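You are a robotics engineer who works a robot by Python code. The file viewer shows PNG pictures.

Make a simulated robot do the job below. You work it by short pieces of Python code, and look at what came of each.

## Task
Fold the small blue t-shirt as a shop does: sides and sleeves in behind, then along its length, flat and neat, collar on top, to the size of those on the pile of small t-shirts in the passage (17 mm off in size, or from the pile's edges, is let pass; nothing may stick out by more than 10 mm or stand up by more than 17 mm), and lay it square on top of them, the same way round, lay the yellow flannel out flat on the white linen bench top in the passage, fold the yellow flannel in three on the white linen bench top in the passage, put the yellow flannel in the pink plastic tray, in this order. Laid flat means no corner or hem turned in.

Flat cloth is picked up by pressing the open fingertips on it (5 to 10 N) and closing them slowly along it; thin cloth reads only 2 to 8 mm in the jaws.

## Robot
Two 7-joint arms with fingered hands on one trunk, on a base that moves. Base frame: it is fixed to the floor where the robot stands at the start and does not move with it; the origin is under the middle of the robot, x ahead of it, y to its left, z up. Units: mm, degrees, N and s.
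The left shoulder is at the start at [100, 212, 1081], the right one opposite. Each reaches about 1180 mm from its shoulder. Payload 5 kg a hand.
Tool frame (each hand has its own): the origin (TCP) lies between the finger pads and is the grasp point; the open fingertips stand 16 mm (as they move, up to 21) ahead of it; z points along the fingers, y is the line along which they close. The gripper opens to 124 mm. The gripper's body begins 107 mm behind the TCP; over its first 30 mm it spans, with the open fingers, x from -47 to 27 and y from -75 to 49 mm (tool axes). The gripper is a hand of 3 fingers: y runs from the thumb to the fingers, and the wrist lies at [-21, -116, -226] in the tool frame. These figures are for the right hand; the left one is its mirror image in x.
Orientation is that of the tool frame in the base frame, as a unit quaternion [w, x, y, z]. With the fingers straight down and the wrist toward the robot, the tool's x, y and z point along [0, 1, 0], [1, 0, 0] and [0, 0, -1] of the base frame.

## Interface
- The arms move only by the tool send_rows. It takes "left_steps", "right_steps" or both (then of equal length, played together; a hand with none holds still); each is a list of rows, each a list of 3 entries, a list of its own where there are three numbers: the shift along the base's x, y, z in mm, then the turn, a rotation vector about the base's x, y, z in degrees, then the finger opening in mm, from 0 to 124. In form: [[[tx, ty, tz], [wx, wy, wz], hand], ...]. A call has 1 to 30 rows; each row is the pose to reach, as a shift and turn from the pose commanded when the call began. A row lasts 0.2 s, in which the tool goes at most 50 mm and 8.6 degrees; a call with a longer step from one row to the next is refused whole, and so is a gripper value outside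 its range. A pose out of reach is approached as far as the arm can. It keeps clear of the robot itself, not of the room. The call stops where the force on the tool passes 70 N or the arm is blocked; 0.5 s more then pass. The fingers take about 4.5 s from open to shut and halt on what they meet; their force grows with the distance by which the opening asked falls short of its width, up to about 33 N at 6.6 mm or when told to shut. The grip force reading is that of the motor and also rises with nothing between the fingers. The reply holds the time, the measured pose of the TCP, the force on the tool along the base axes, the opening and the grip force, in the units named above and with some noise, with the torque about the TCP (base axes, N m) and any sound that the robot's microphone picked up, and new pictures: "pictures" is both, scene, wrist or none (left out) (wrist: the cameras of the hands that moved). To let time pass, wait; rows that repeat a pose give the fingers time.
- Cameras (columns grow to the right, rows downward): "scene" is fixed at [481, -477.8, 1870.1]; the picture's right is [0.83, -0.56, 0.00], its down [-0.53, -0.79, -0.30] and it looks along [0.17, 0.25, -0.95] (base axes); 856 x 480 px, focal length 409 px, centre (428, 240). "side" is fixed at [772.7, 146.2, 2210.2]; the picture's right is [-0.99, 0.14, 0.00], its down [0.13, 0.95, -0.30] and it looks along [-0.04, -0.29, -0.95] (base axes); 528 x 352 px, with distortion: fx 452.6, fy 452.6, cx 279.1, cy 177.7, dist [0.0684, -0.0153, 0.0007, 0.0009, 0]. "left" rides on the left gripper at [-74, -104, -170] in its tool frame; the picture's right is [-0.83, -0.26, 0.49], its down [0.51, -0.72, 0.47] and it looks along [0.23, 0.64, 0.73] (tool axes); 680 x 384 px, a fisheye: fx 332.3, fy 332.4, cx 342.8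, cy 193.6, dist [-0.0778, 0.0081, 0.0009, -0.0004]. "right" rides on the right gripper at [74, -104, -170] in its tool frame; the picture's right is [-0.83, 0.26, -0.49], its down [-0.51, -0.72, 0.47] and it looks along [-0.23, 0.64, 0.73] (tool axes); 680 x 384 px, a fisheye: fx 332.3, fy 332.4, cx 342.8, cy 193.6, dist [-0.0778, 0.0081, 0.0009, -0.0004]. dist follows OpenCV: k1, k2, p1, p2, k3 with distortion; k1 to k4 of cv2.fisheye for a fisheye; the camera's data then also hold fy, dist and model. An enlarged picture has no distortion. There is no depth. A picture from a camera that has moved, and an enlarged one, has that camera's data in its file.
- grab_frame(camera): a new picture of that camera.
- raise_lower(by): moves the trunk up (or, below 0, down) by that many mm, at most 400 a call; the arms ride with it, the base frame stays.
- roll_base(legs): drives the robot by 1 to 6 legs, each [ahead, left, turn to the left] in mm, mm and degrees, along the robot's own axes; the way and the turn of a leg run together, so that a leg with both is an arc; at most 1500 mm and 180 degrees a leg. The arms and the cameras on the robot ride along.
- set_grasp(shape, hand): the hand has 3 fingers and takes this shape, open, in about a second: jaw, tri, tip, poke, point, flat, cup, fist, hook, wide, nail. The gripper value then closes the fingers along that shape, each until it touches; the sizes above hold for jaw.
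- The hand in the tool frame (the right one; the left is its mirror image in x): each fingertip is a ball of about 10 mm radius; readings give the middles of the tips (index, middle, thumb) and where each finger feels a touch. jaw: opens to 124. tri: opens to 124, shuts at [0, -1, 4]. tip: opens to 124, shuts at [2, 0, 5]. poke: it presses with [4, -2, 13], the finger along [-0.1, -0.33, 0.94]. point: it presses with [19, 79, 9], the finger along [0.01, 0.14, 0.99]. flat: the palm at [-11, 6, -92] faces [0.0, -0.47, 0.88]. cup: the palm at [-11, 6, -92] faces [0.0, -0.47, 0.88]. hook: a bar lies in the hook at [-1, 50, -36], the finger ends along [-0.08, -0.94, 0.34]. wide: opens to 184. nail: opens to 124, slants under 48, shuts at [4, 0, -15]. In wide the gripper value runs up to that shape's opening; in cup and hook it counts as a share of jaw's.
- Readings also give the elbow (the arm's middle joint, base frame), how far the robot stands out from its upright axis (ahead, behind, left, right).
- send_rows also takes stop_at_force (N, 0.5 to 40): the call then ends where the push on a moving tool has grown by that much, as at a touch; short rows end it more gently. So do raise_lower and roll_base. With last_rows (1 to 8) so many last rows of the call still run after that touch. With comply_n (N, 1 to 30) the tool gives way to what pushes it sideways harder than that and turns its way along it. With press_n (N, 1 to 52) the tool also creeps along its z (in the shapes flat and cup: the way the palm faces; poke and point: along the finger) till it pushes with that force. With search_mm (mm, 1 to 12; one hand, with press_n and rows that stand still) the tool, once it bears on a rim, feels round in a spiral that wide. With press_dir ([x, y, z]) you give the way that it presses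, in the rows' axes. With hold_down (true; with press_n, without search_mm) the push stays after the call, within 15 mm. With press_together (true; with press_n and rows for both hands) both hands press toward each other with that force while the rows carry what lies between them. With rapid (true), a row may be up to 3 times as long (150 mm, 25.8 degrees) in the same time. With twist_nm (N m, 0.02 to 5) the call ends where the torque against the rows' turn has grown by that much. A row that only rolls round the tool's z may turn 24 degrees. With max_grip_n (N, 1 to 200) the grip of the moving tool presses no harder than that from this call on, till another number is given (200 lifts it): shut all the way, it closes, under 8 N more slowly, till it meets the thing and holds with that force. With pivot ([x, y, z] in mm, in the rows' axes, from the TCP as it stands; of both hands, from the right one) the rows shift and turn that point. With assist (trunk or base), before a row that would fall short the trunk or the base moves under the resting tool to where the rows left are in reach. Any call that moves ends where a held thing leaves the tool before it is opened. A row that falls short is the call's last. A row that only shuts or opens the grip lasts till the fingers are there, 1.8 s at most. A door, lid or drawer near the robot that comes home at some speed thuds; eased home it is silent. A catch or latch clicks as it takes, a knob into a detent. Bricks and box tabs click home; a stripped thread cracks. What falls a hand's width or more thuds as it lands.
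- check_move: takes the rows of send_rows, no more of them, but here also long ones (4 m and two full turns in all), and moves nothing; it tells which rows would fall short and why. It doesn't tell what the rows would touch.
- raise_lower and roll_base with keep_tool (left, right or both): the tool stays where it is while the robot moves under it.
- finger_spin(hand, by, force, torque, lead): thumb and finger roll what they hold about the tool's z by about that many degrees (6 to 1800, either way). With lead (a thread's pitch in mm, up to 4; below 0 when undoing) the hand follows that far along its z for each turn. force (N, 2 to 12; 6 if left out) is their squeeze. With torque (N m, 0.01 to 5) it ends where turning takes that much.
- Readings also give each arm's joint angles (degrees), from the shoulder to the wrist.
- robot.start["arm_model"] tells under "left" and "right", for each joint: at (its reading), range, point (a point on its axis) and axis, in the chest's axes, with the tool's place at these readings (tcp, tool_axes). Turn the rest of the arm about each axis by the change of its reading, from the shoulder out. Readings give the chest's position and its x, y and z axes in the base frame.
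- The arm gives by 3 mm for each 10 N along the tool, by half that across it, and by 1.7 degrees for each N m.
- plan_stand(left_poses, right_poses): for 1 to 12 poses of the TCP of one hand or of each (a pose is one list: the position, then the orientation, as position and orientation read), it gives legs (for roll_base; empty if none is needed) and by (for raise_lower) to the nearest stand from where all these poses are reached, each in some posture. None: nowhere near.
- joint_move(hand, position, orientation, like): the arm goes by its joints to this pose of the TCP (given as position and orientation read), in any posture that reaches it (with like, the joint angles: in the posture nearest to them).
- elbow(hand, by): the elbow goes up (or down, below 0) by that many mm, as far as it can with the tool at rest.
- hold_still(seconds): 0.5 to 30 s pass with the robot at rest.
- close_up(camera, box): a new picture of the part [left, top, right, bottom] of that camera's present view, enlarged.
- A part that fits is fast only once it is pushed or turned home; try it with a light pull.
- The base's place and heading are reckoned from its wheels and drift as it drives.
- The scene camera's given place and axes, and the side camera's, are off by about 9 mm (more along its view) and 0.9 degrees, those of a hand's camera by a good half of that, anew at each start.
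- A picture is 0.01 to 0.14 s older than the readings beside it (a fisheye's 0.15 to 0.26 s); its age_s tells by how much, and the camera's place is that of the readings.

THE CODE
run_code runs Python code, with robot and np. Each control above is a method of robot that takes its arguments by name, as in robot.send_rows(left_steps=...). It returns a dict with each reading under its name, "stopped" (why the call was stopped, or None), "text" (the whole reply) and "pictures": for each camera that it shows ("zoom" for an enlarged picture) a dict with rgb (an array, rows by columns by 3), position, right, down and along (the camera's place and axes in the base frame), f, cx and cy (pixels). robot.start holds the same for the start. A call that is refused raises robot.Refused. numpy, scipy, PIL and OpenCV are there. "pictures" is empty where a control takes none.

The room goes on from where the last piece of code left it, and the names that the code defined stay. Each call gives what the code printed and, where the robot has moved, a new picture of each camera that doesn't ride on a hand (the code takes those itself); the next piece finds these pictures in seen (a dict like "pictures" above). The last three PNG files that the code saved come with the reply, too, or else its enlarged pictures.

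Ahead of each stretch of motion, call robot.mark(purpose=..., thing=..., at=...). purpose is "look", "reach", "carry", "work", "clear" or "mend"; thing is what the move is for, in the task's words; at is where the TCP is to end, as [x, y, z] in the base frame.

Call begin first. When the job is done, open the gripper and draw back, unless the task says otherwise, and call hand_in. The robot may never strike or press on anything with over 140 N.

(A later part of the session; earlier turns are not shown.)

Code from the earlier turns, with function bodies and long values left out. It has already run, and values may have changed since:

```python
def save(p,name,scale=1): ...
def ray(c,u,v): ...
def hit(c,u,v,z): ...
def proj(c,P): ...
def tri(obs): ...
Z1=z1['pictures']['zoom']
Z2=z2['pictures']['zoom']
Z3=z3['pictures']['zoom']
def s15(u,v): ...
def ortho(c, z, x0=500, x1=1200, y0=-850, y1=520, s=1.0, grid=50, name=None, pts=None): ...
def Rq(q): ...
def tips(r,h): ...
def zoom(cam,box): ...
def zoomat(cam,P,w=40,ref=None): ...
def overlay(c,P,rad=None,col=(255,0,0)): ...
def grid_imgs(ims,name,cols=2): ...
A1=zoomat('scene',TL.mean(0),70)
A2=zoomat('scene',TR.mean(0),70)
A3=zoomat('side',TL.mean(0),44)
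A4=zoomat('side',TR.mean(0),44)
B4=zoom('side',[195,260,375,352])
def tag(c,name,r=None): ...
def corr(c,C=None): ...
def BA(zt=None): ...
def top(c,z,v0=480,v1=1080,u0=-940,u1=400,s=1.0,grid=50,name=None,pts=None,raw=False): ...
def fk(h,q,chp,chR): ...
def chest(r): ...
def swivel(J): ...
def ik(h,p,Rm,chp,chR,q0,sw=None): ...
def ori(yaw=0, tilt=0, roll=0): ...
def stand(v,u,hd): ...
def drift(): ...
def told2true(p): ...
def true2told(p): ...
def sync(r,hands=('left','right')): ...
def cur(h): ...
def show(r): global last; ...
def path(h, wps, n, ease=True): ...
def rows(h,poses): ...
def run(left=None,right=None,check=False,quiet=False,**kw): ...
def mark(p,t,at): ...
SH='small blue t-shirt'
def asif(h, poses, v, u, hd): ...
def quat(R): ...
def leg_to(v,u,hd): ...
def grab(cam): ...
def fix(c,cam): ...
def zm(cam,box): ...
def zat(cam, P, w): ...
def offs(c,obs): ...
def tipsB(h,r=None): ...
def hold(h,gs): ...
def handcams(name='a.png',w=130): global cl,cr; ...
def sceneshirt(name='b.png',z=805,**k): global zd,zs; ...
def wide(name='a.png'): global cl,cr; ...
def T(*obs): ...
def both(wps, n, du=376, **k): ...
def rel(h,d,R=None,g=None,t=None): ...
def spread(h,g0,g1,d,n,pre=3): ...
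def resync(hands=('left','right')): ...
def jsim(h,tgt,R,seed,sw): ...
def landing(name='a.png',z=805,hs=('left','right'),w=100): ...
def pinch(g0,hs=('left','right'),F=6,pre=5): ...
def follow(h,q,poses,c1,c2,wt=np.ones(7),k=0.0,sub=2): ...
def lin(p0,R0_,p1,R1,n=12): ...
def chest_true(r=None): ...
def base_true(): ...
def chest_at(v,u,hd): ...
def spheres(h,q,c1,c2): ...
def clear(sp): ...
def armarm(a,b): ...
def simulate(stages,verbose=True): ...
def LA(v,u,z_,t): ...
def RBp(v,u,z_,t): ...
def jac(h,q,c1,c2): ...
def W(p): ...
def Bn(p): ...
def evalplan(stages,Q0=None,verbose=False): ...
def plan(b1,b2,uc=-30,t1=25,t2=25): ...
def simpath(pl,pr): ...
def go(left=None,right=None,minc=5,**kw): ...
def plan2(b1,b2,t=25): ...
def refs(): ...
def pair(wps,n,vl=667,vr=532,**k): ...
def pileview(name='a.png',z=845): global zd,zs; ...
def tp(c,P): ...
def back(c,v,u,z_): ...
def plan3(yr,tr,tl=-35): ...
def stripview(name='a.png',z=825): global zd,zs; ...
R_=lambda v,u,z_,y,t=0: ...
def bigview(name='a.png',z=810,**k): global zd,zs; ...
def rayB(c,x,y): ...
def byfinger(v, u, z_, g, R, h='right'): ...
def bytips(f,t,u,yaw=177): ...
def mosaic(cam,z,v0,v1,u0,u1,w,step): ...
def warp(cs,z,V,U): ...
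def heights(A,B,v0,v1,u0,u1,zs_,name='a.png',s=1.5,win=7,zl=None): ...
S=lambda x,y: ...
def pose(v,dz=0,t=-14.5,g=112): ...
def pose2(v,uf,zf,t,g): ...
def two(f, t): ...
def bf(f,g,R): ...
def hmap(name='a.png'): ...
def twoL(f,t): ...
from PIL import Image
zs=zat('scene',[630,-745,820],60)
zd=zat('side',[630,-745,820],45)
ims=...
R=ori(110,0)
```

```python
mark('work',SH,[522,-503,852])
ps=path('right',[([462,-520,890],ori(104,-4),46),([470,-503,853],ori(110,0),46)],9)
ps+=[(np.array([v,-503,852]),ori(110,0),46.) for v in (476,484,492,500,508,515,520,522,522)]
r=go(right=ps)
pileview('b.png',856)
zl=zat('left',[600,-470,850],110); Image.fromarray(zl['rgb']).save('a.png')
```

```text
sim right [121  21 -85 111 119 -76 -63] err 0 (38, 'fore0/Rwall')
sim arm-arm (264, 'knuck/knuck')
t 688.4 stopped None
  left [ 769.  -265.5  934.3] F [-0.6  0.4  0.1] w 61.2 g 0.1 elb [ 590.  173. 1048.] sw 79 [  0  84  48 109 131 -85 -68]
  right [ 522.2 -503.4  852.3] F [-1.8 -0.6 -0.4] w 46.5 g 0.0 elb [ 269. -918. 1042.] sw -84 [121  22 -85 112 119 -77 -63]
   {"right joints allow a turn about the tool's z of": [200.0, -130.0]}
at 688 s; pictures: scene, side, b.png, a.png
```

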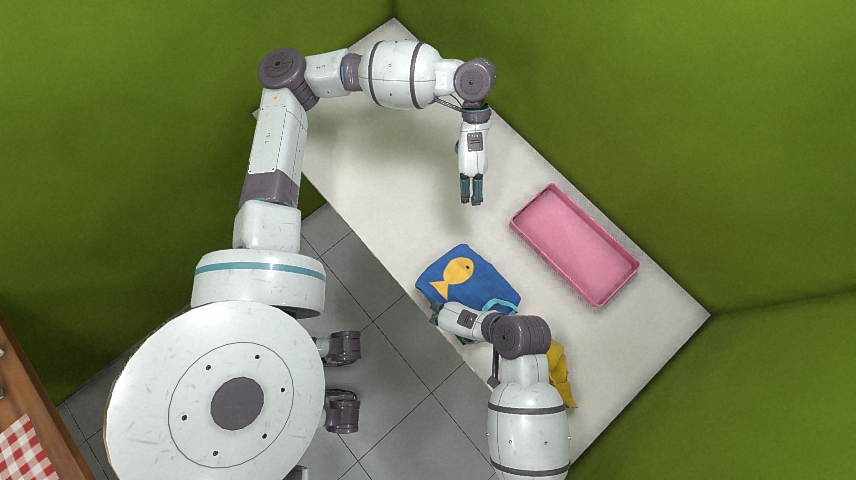

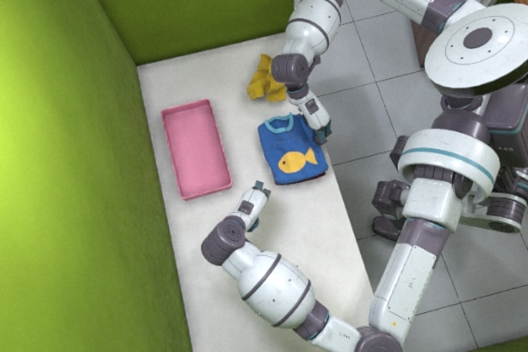

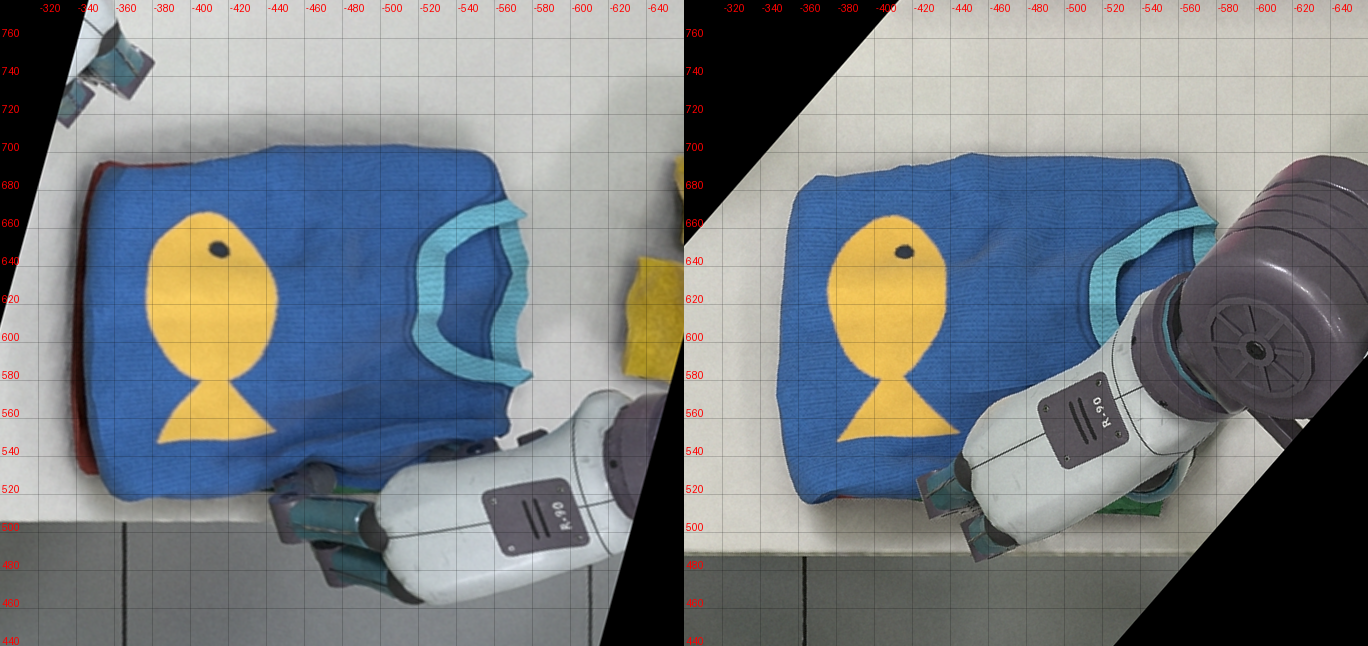

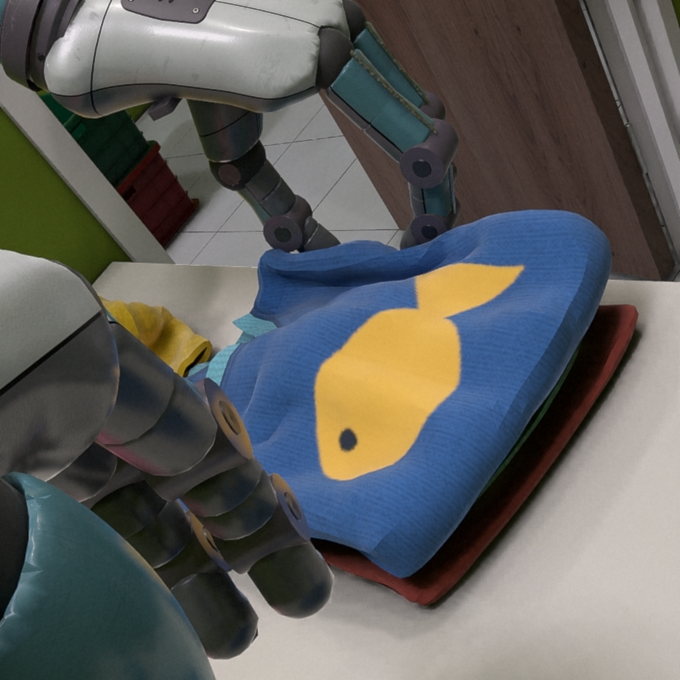

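```python
mark('clear',SH,[440,-520,880])
ps=[(np.array([v,-503,852]),ori(110,0),46.) for v in (516,508,498,486,474)]+[(np.array([460,-508,858]),ori(110,-2),46.),(np.array([445,-516,870]),ori(110,-5),46.),(np.array([436,-522,880]),ori(110,-8),46.)]
r=go(right=ps)
pileview('b.png',856)
zl=zat('left',[600,-470,850],110);zr=zat('right',[560,-500,850],130); grid_imgs([zl['rgb'],zr['rgb']],'c.png')
Z,Q,V,U=hmap()
```

```text
sim right [126  28 -85 126 116 -77 -54] err 0 (40, 'fore0/Rwall')
sim arm-arm (269, 'knuck/knuck')
t 690.4 stopped None
  left [ 768.7 -265.1  934.3] F [-0.3  0.4 -0.2] w 61.2 g 0.1 elb [ 590.  173. 1048.] sw 79 [  0  84  48 109 131 -85 -68]
  right [ 435.3 -521.7  880.1] F [-1.4  0.2 -1. ] w 46.5 g 0.1 elb [ 221. -948. 1086.] sw -87 [126  28 -85 126 116 -76 -54]
   {"right joints allow a turn about the tool's z of": [60.0, -150.0]}
at 690 s; pictures: scene, side, b.png, c.png, a.png
```

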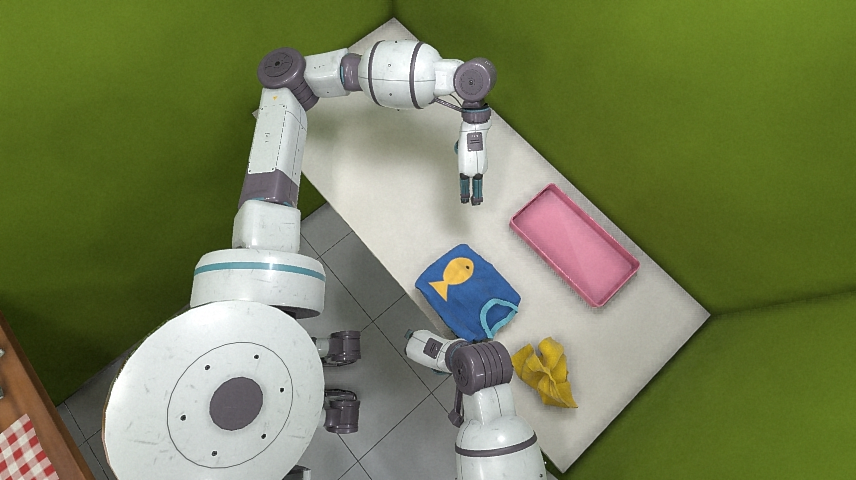

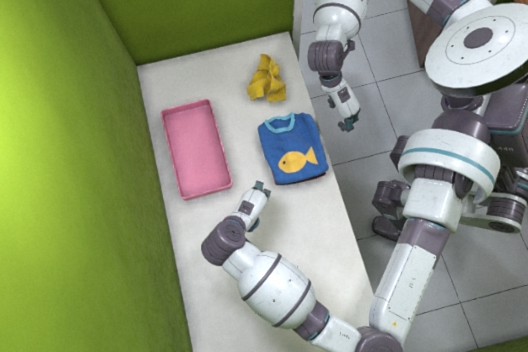

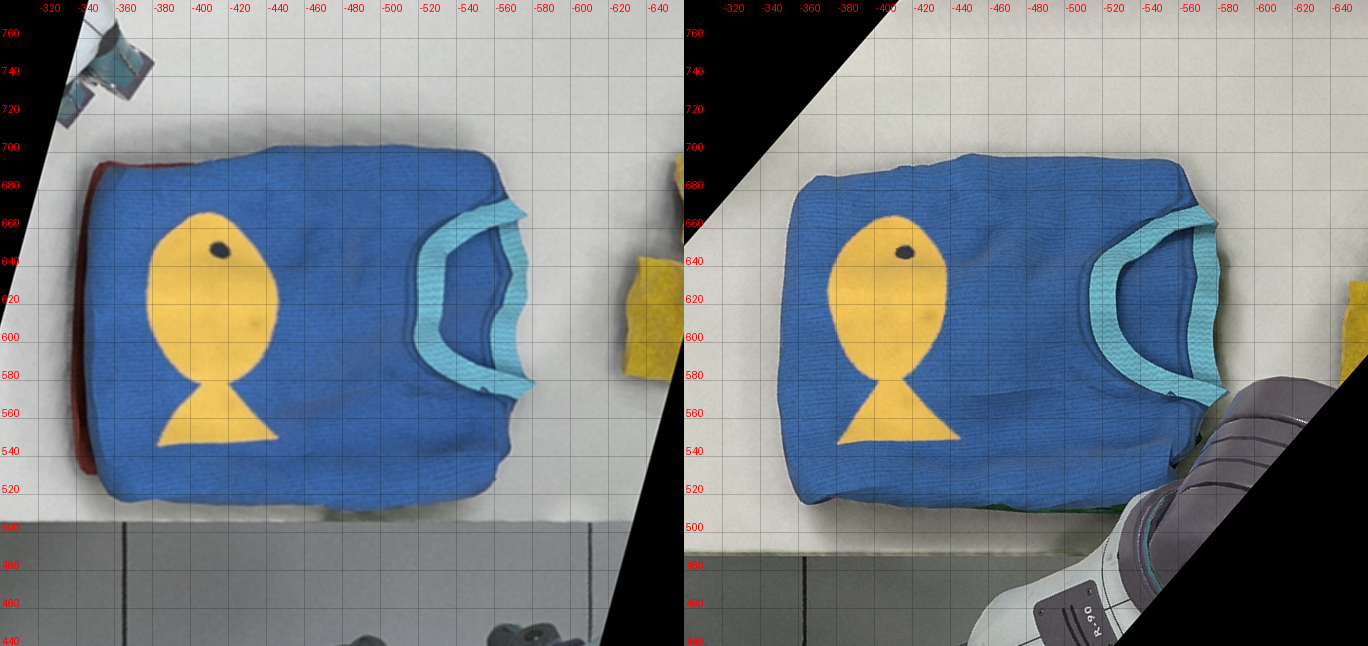

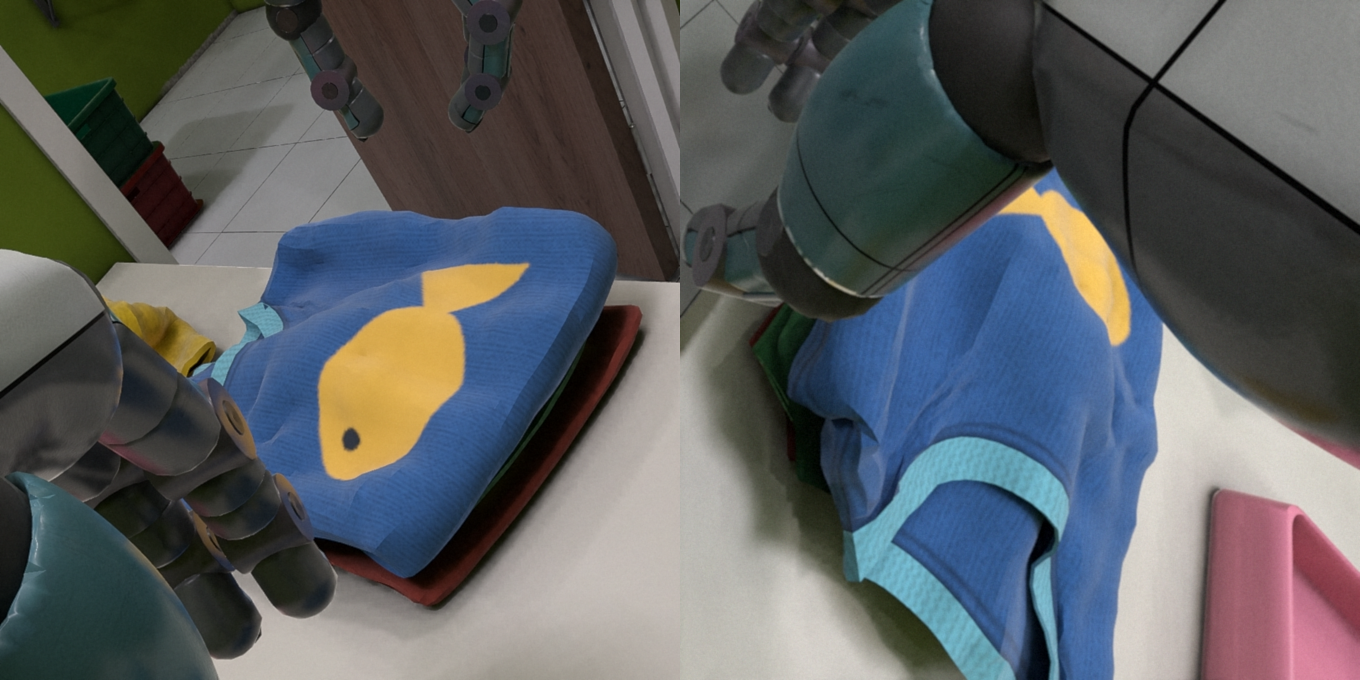

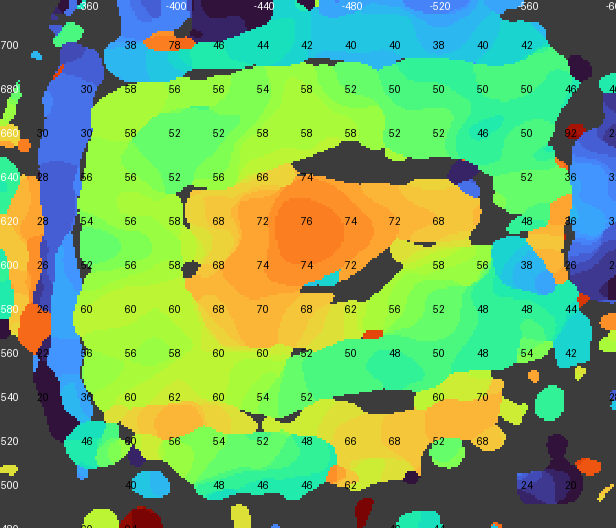

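```python
mark('work',SH,[615,-500,857])
Rp=ori(-100,1)
ps=path('left',[([690,-370,935],ori(-110,4),36),([604,-437,905],Rp,22)],12)
def pat(v,u,zb,R,g,zt=900):
    return [(np.array([v,u,z]),R,g) for z in (zt-14,zb+12,zb+3,zb,zb,zb+12,zt-10)]
ps+=pat(604,-437,857,Rp,22.)+[(np.array([609,-454,899.]),Rp,22.)]+[(np.array([613,-468,897.]),Rp,22.)]+pat(614,-470,857,Rp,22.)+[(np.array([616,-486,898.]),Rp,22.),(np.array([618,-499,896.]),Rp,22.)]+pat(618,-501,857,Rp,22.)
simpath(ps,[cur('right')]*len(ps))
r=go(left=ps)
mark('clear',SH,[770,-265,935])
r=go(left=path('left',[([650,-450,925],ori(-103,3),30),([770,-265,935],ori(-125,8),50)],12))
pileview('b.png',852)
zl=zat('left',[600,-470,850],110);zr=zat('right',[560,-500,850],130); grid_imgs([zl['rgb'],zr['rgb']],'c.png')
Z,Q,V,U=hmap()
```

```text
left [-10 110  45 134 101 -40  -4] err 0 (74, 'knuck/pile') elb [ 680.   48. 1198.]
right [126  28 -85 126 116 -76 -54] err 0 (60, 'barrel/Rwall') elb [ 221. -948. 1086.]
arm-arm (90, 'knuck/cuff')
sim left [-10 110  45 134 101 -40  -4] err 0 (74, 'knuck/pile')
sim arm-arm (90, 'knuck/cuff')
t 696.9 stopped None
  left [ 618.  -498.8  896.2] F [-0.2  0.3  0.2] w 21.9 g 0.0 elb [ 680.   52. 1188.] sw 102 [-11 109  48 134 101 -43  -4]
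  right [ 435.8 -521.8  879.7] F [-0.8 -0.1 -0.6] w 46.5 g 0.1 elb [ 222. -947. 1086.] sw -87 [126  28 -85 126 116 -76 -54]
   {"left joints allow a turn about the tool's z of": [180.0, -40.0]}
t 698.6 stopped None
  left [ 617.9 -500.6  890.8] F [-0.   0.6  0. ] w 21.9 g 0.0 elb [ 682.   50. 1187.] sw 102 [-12 109  48 134 100 -42  -3]
  right [ 435.3 -521.8  879.8] F [-1.  -0.1 -1.2] w 46.5 g 0.1 elb [ 222. -948. 1085.] sw -87 [126  28 -85 126 116 -76 -54]
   {"left joints allow a turn about the tool's z of": [180.0, -40.0]}
sim left [ -6  84  53 109 132 -85 -68] err 0 (115, 'wrist/back')
sim arm-arm (97, 'knuck/cuff')
t 701.6 stopped None
  left [ 769.9 -265.   934.9] F [-0.5  0.3  0.3] w 48.3 g 0.0 elb [ 590.  174. 1055.] sw 80 [ -6  84  53 109 132 -85 -68]
  right [ 435.7 -521.9  879.6] F [-0.6  0.1 -1.3] w 46.5 g 0.0 elb [ 221. -947. 1086.] sw -87 [126  28 -85 126 116 -76 -54]
   {"left joints allow a turn about the tool's z of": [120.0, -170.0]}
at 702 s; pictures: scene, side, b.png, c.png, a.png
```

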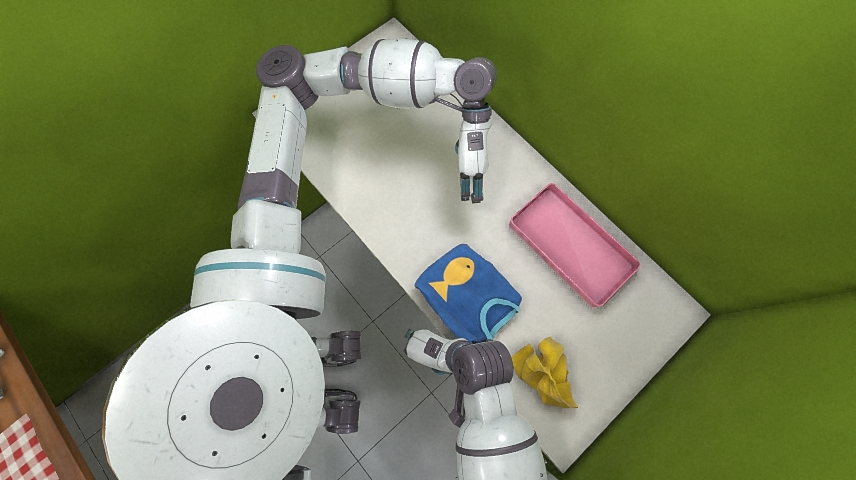

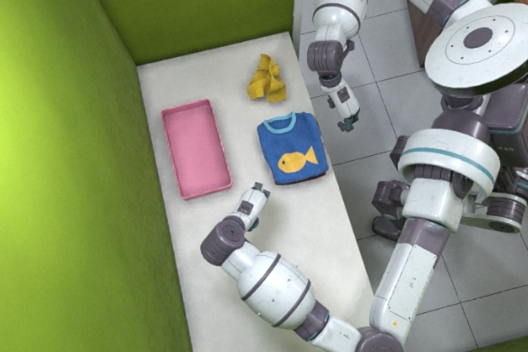

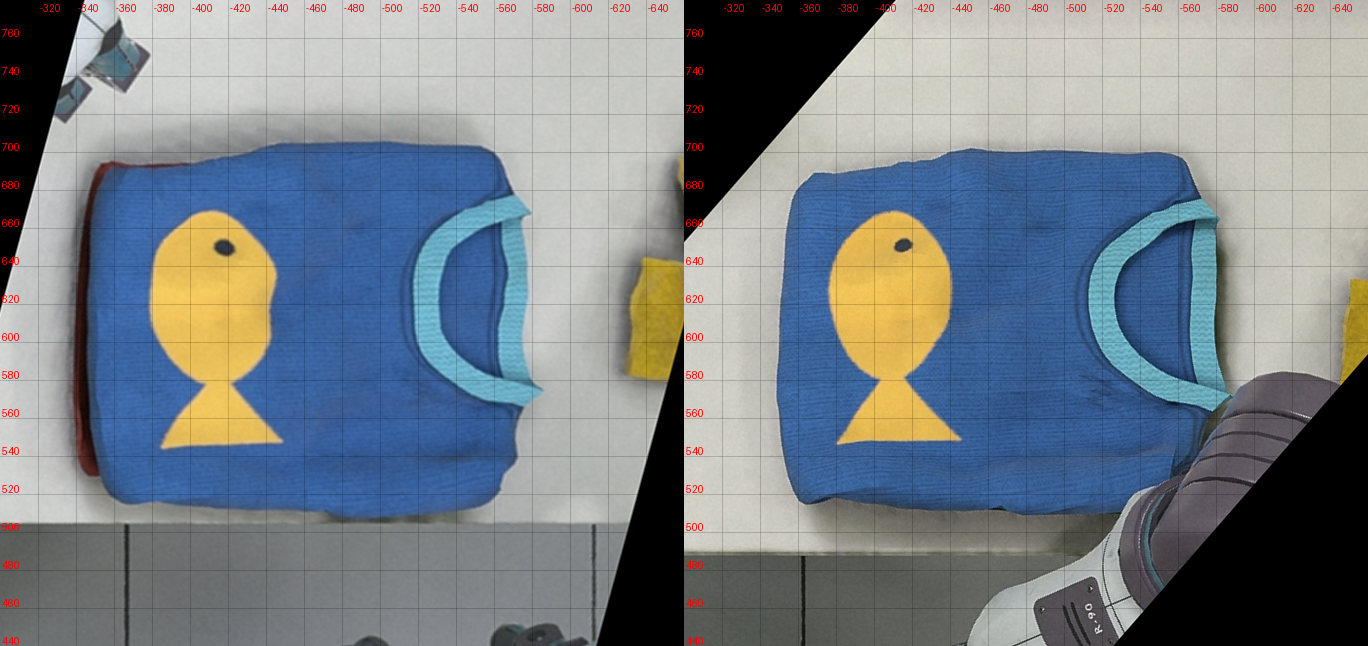

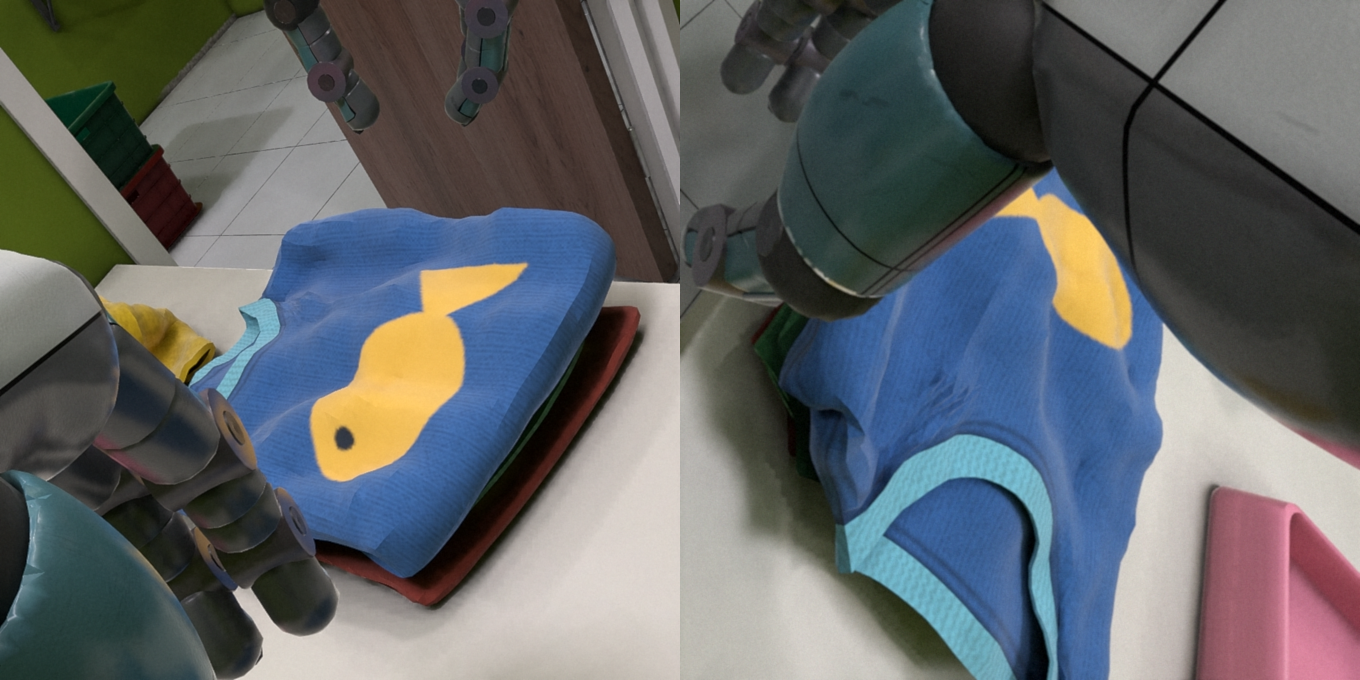

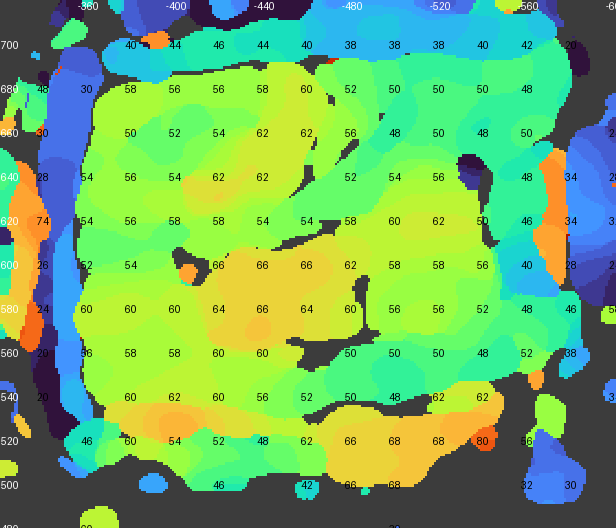

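```python
mark('work',SH,[607,-394,856])
Rp=ori(-178,1)
ps=path('left',[([680,-350,930],ori(-150,4),76),([607,-418,895],Rp,90),([607,-418,856],Rp,90)],18)
ps+=[(np.array([607,-418+d,856]),Rp,90.) for d in (0,4,9,14,19,23,25,25)]
simpath(ps,[cur('right')]*len(ps))
r=go(left=ps)
pileview('b.png',852)
```

```text
left [-19 113  49 124 135 -77 -97] err 0 (73, 'knuck/pile') elb [ 699.   19. 1184.]
right [126  28 -85 126 116 -76 -54] err 0 (60, 'barrel/Rwall') elb [ 222. -948. 1085.]
arm-arm (96, 'knuck/palm')
sim left [-19 113  49 124 135 -77 -97] err 0 (73, 'knuck/pile')
sim arm-arm (96, 'knuck/palm')
t 707.0 stopped None
  left [ 607.7 -393.2  856.1] F [-0.3 -0.5  1.2] w 91.0 g 0.0 elb [ 699.   22. 1183.] sw 105 [-19 113  49 124 135 -77 -96]
  right [ 435.7 -521.9  879.7] F [-0.8  0.  -1. ] w 46.5 g 0.2 elb [ 222. -948. 1085.] sw -87 [126  28 -85 126 116 -76 -54]
   {"left joints allow a turn about the tool's z of": [110.0, -90.0]}
at 707 s; pictures: scene, side, b.png
```

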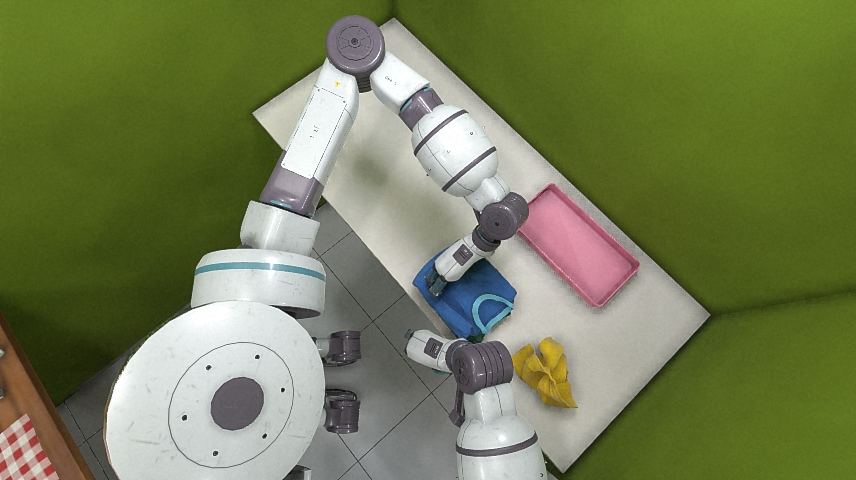

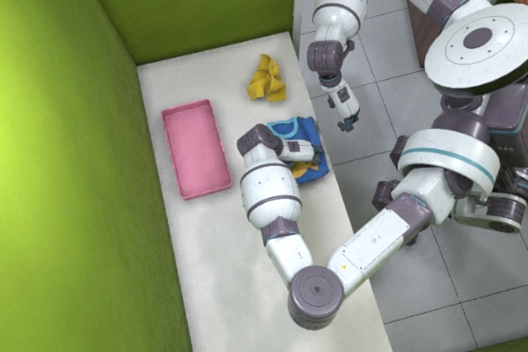

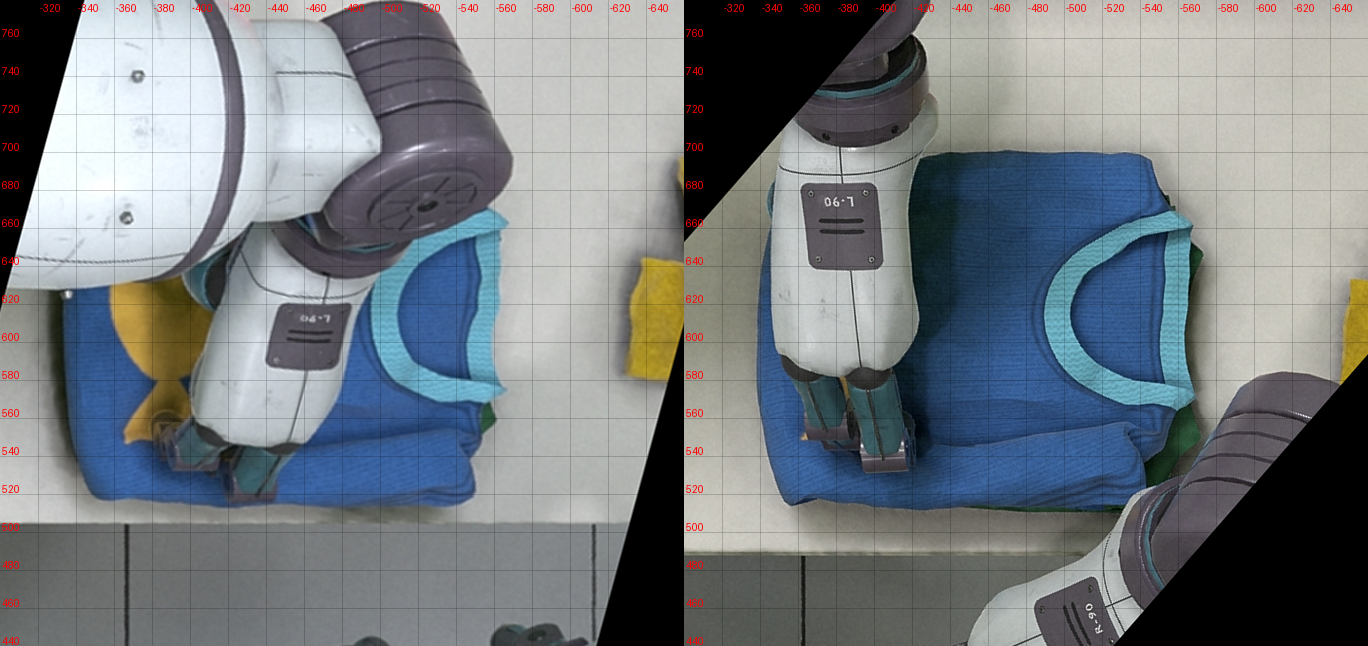

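```python
mark('reach',SH,[735,-480,857])
p,R,g=cur('left')
ps=path('left',[(p+np.array([0,0,42]),R,90,1.1),([680,-430,915],ori(-130,1),66,2.6),([738,-478,885],ori(-90,1),48,4.0),([738,-480,855],ori(-86,1),48,4.8)],20)
simpath(ps,[cur('right')]*len(ps))
r=go(left=ps)
pileview('b.png',852)
print(tipsB('left').round())
```

```text
left [ -6 109  35 124  98 -37  -3] err 0 (80, 'knuck/pile') elb [ 673.   62. 1191.]
right [126  28 -85 126 116 -76 -54] err 0 (60, 'barrel/Rwall') elb [ 222. -948. 1085.]
arm-arm (109, 'knuck/knuck')
sim left [ -6 109  35 124  98 -37  -3] err 0 (80, 'knuck/pile')
sim arm-arm (109, 'knuck/knuck')
Traceback (most recent call last):
  File "code265", line 5, in <module>
    r=go(left=ps)
  File "code63", line 12, in go
    r=run(left=left,right=right,**kw);resync([h for h,p in(('left',left),('right',right)) if p is not None]);return r
  File "code14", line 44, in run
    r=robot.send_rows(**a,**kw)
Refused: row 7 steps farther than a row can; nothing moved
at 708 s; pictures: scene, side
```

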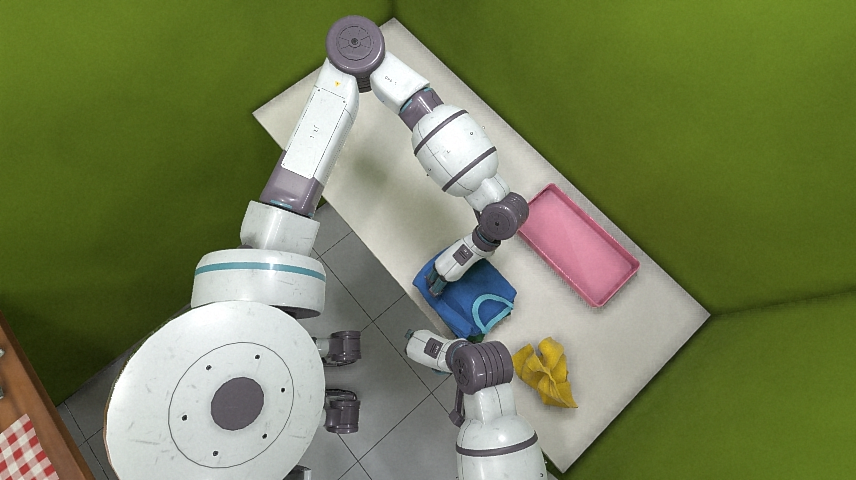

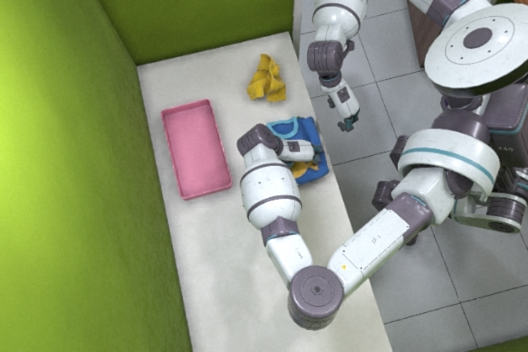

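```python
ps=path('left',[(p+np.array([0,0,42]),R,90,0.9),([680,-430,915],ori(-134,1),66,2.6),([738,-478,885],ori(-92,1),48,4.2),([738,-480,855],ori(-86,1),48,4.9)],23)
r=go(left=ps)
pileview('b.png',852)
print(tipsB('left').round())
```

```text
sim left [ -5 109  34 124  99 -36  -3] err 0 (80, 'knuck/pile')
sim arm-arm (109, 'knuck/knuck')
t 713.9 stopped None
  left [ 737.  -480.2  854.7] F [0.1 0.4 0.4] w 47.5 g 0.0 elb [ 673.   63. 1189.] sw 106 [ -6 108  35 124  98 -37  -2]
  right [ 435.8 -521.8  879.7] F [-0.5  0.1 -1.1] w 46.5 g 0.1 elb [ 222. -948. 1086.] sw -87 [126  28 -85 126 116 -76 -54]
   {"left joints allow a turn about the tool's z of": [180.0, -160.0]}
[[ 732. -515.  850.]
 [ 755. -513.  850.]
 [ 734. -446.  850.]]
at 714 s; pictures: scene, side, b.png
```

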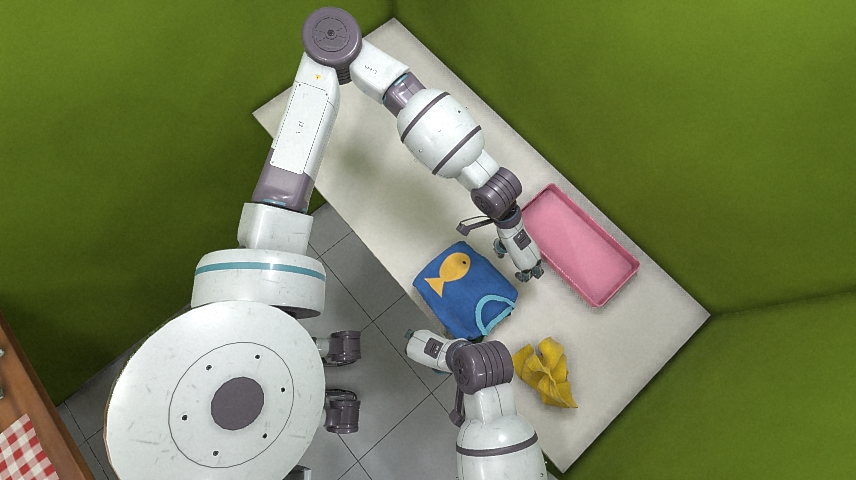

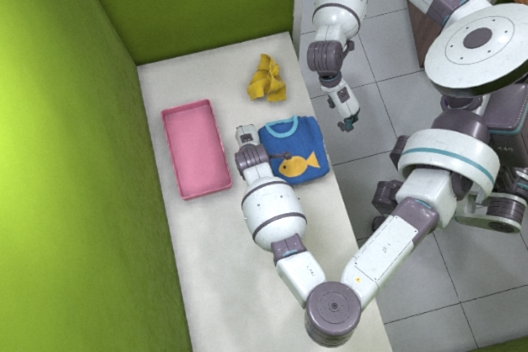

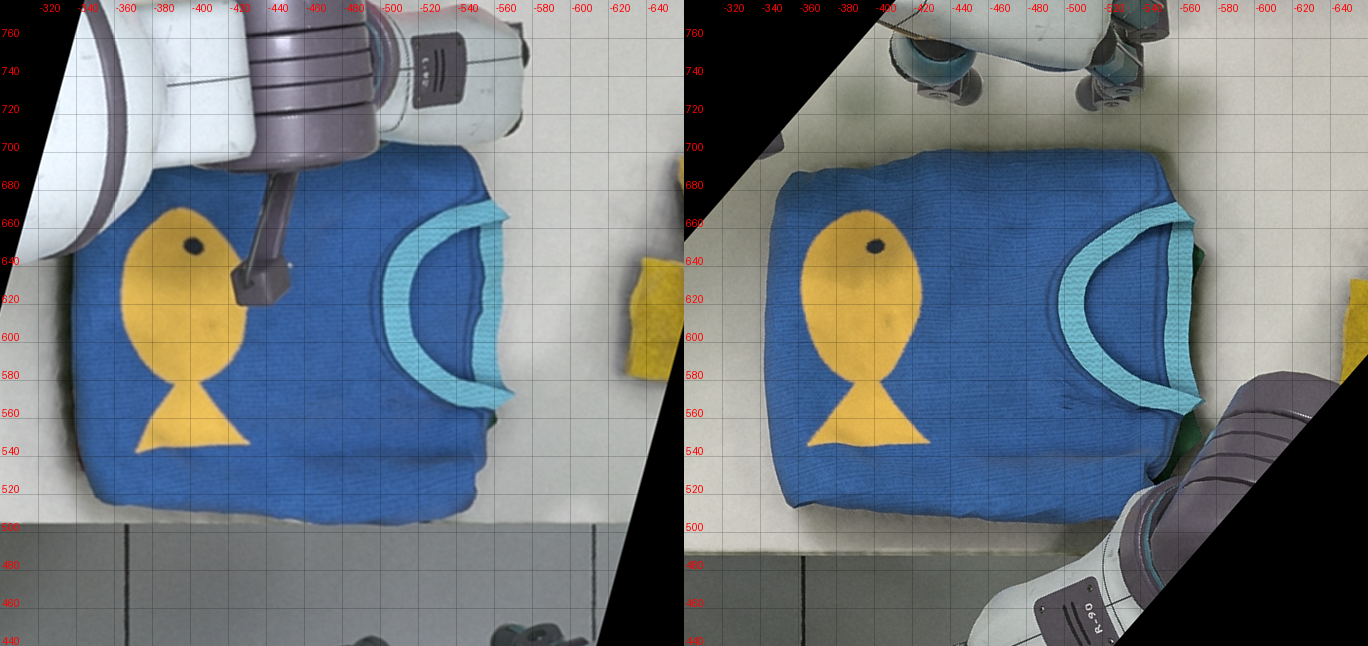

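```python
mark('work',SH,[682,-474,850])
R=ori(-86,1)
ps=[(np.array([v,u,z]),R,48.) for v,u,z in ((729,-477,852),(720,-475,850),(712,-474,850),(704,-474,850),(696,-474,850),(689,-474,850),(684,-474,850),(681,-474,850),(681,-474,850))]
r=go(left=ps)
pileview('b.png',852)
zr=zat('right',[620,-500,850],130); Image.fromarray(zr['rgb']).save('c.png')
```

```text
sim left [ -4 107  34 132  89 -38   8] err 0 (67, 'knuck/pile')
sim arm-arm (148, 'cam/knuck')
t 715.8 stopped None
  left [ 681.8 -474.   849.9] F [0.6 0.4 0.7] w 47.5 g 0.1 elb [ 667.   75. 1183.] sw 105 [ -4 107  33 132  89 -38   8]
  right [ 435.7 -521.9  879.7] F [-0.6 -0.  -1.1] w 46.5 g 0.1 elb [ 222. -948. 1085.] sw -87 [126  28 -85 126 116 -76 -54]
   {"left joints allow a turn about the tool's z of": [190.0, -140.0]}
at 717 s; pictures: scene, side, b.png, c.png
```

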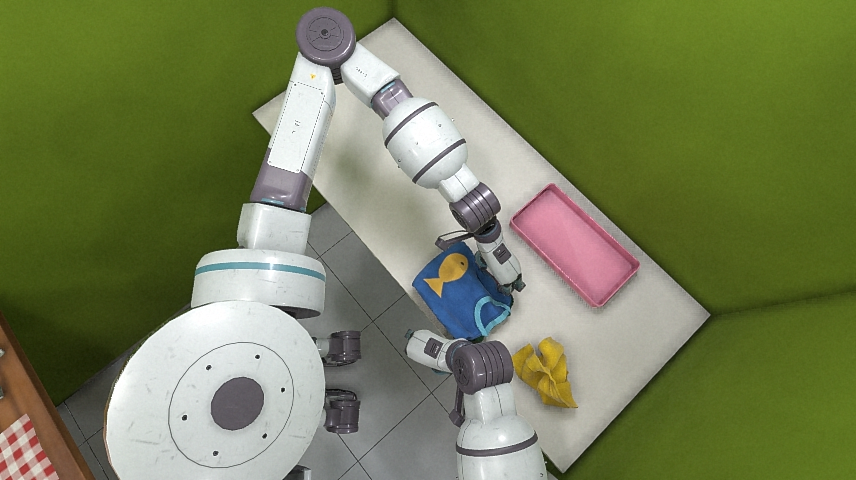

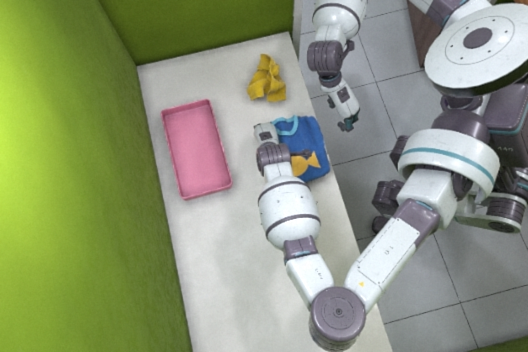

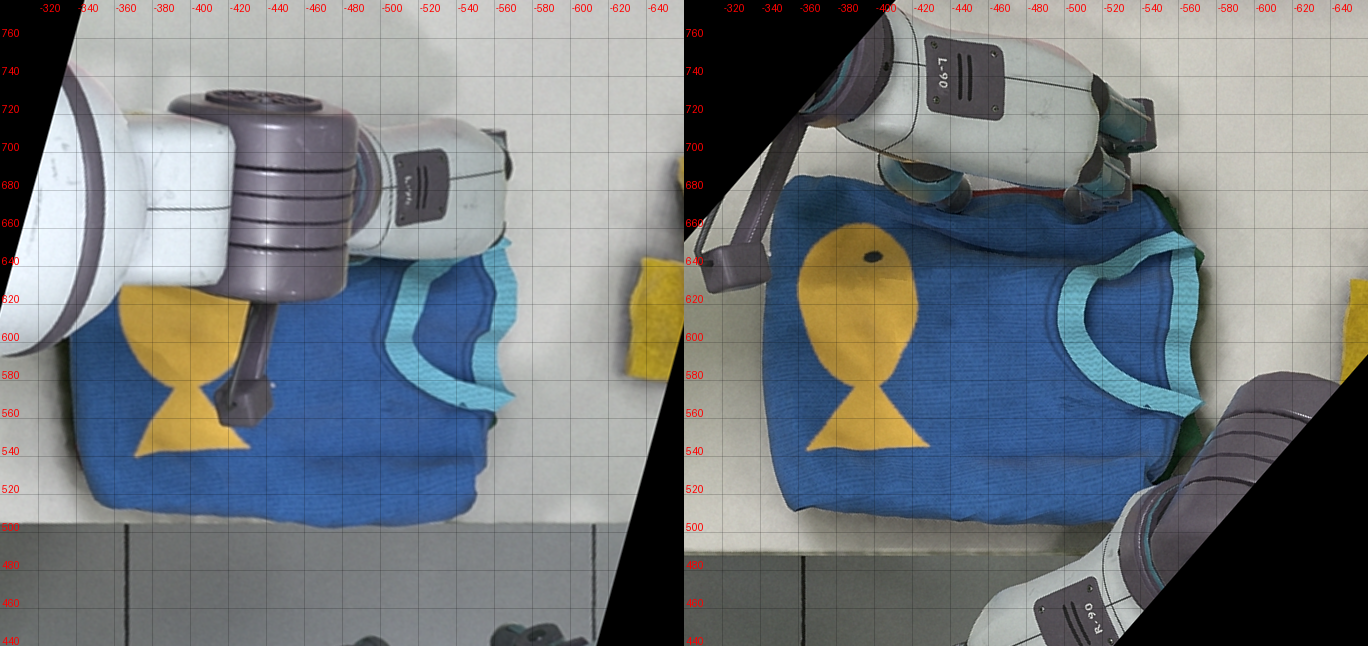

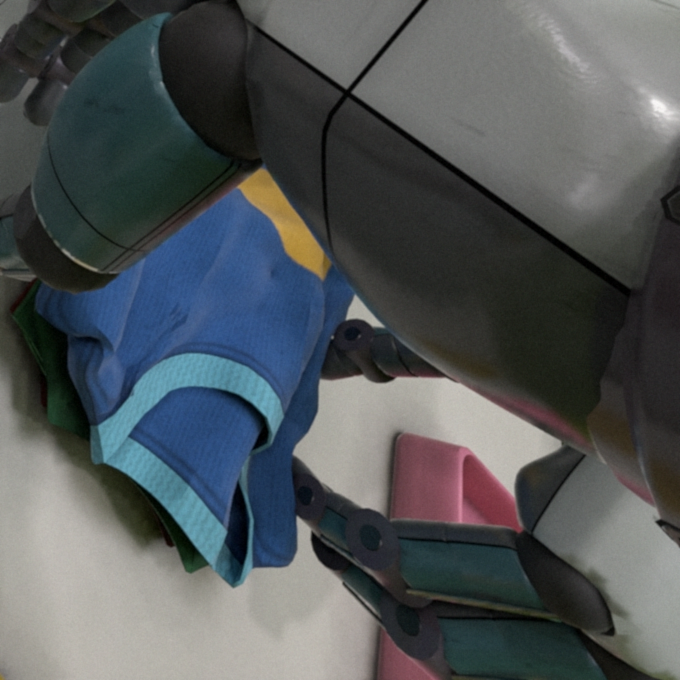

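```python
mark('clear',SH,[770,-265,935])
ps=path('left',[([712,-474,853],R,48,1.0),([742,-455,885],ori(-92,2),48,2.0),([770,-265,935],ori(-125,8),48,4.6)],15)
r=go(left=ps)
pileview('b.png',852)
zl=zat('left',[600,-470,850],110);zr=zat('right',[560,-500,850],130); grid_imgs([zl['rgb'],zr['rgb']],'c.png')
Z,Q,V,U=hmap()
```

```text
sim left [  2  84  46 109 131 -86 -67] err 0 (67, 'knuck/pile')
sim arm-arm (153, 'cam/knuck')
t 720.3 stopped None
  left [ 769.7 -264.5  935. ] F [-0.5  0.3  0.2] w 48.3 g 0.2 elb [ 591.  172. 1041.] sw 78 [  5  83  44 109 130 -86 -67]
  right [ 435.8 -521.6  879.8] F [-0.7 -0.  -1.3] w 46.5 g 0.0 elb [ 222. -948. 1085.] sw -87 [126  28 -85 126 116 -76 -54]
   {"left joints allow a turn about the tool's z of": [120.0, -220.0]}
at 720 s; pictures: scene, side, b.png, c.png, a.png
```

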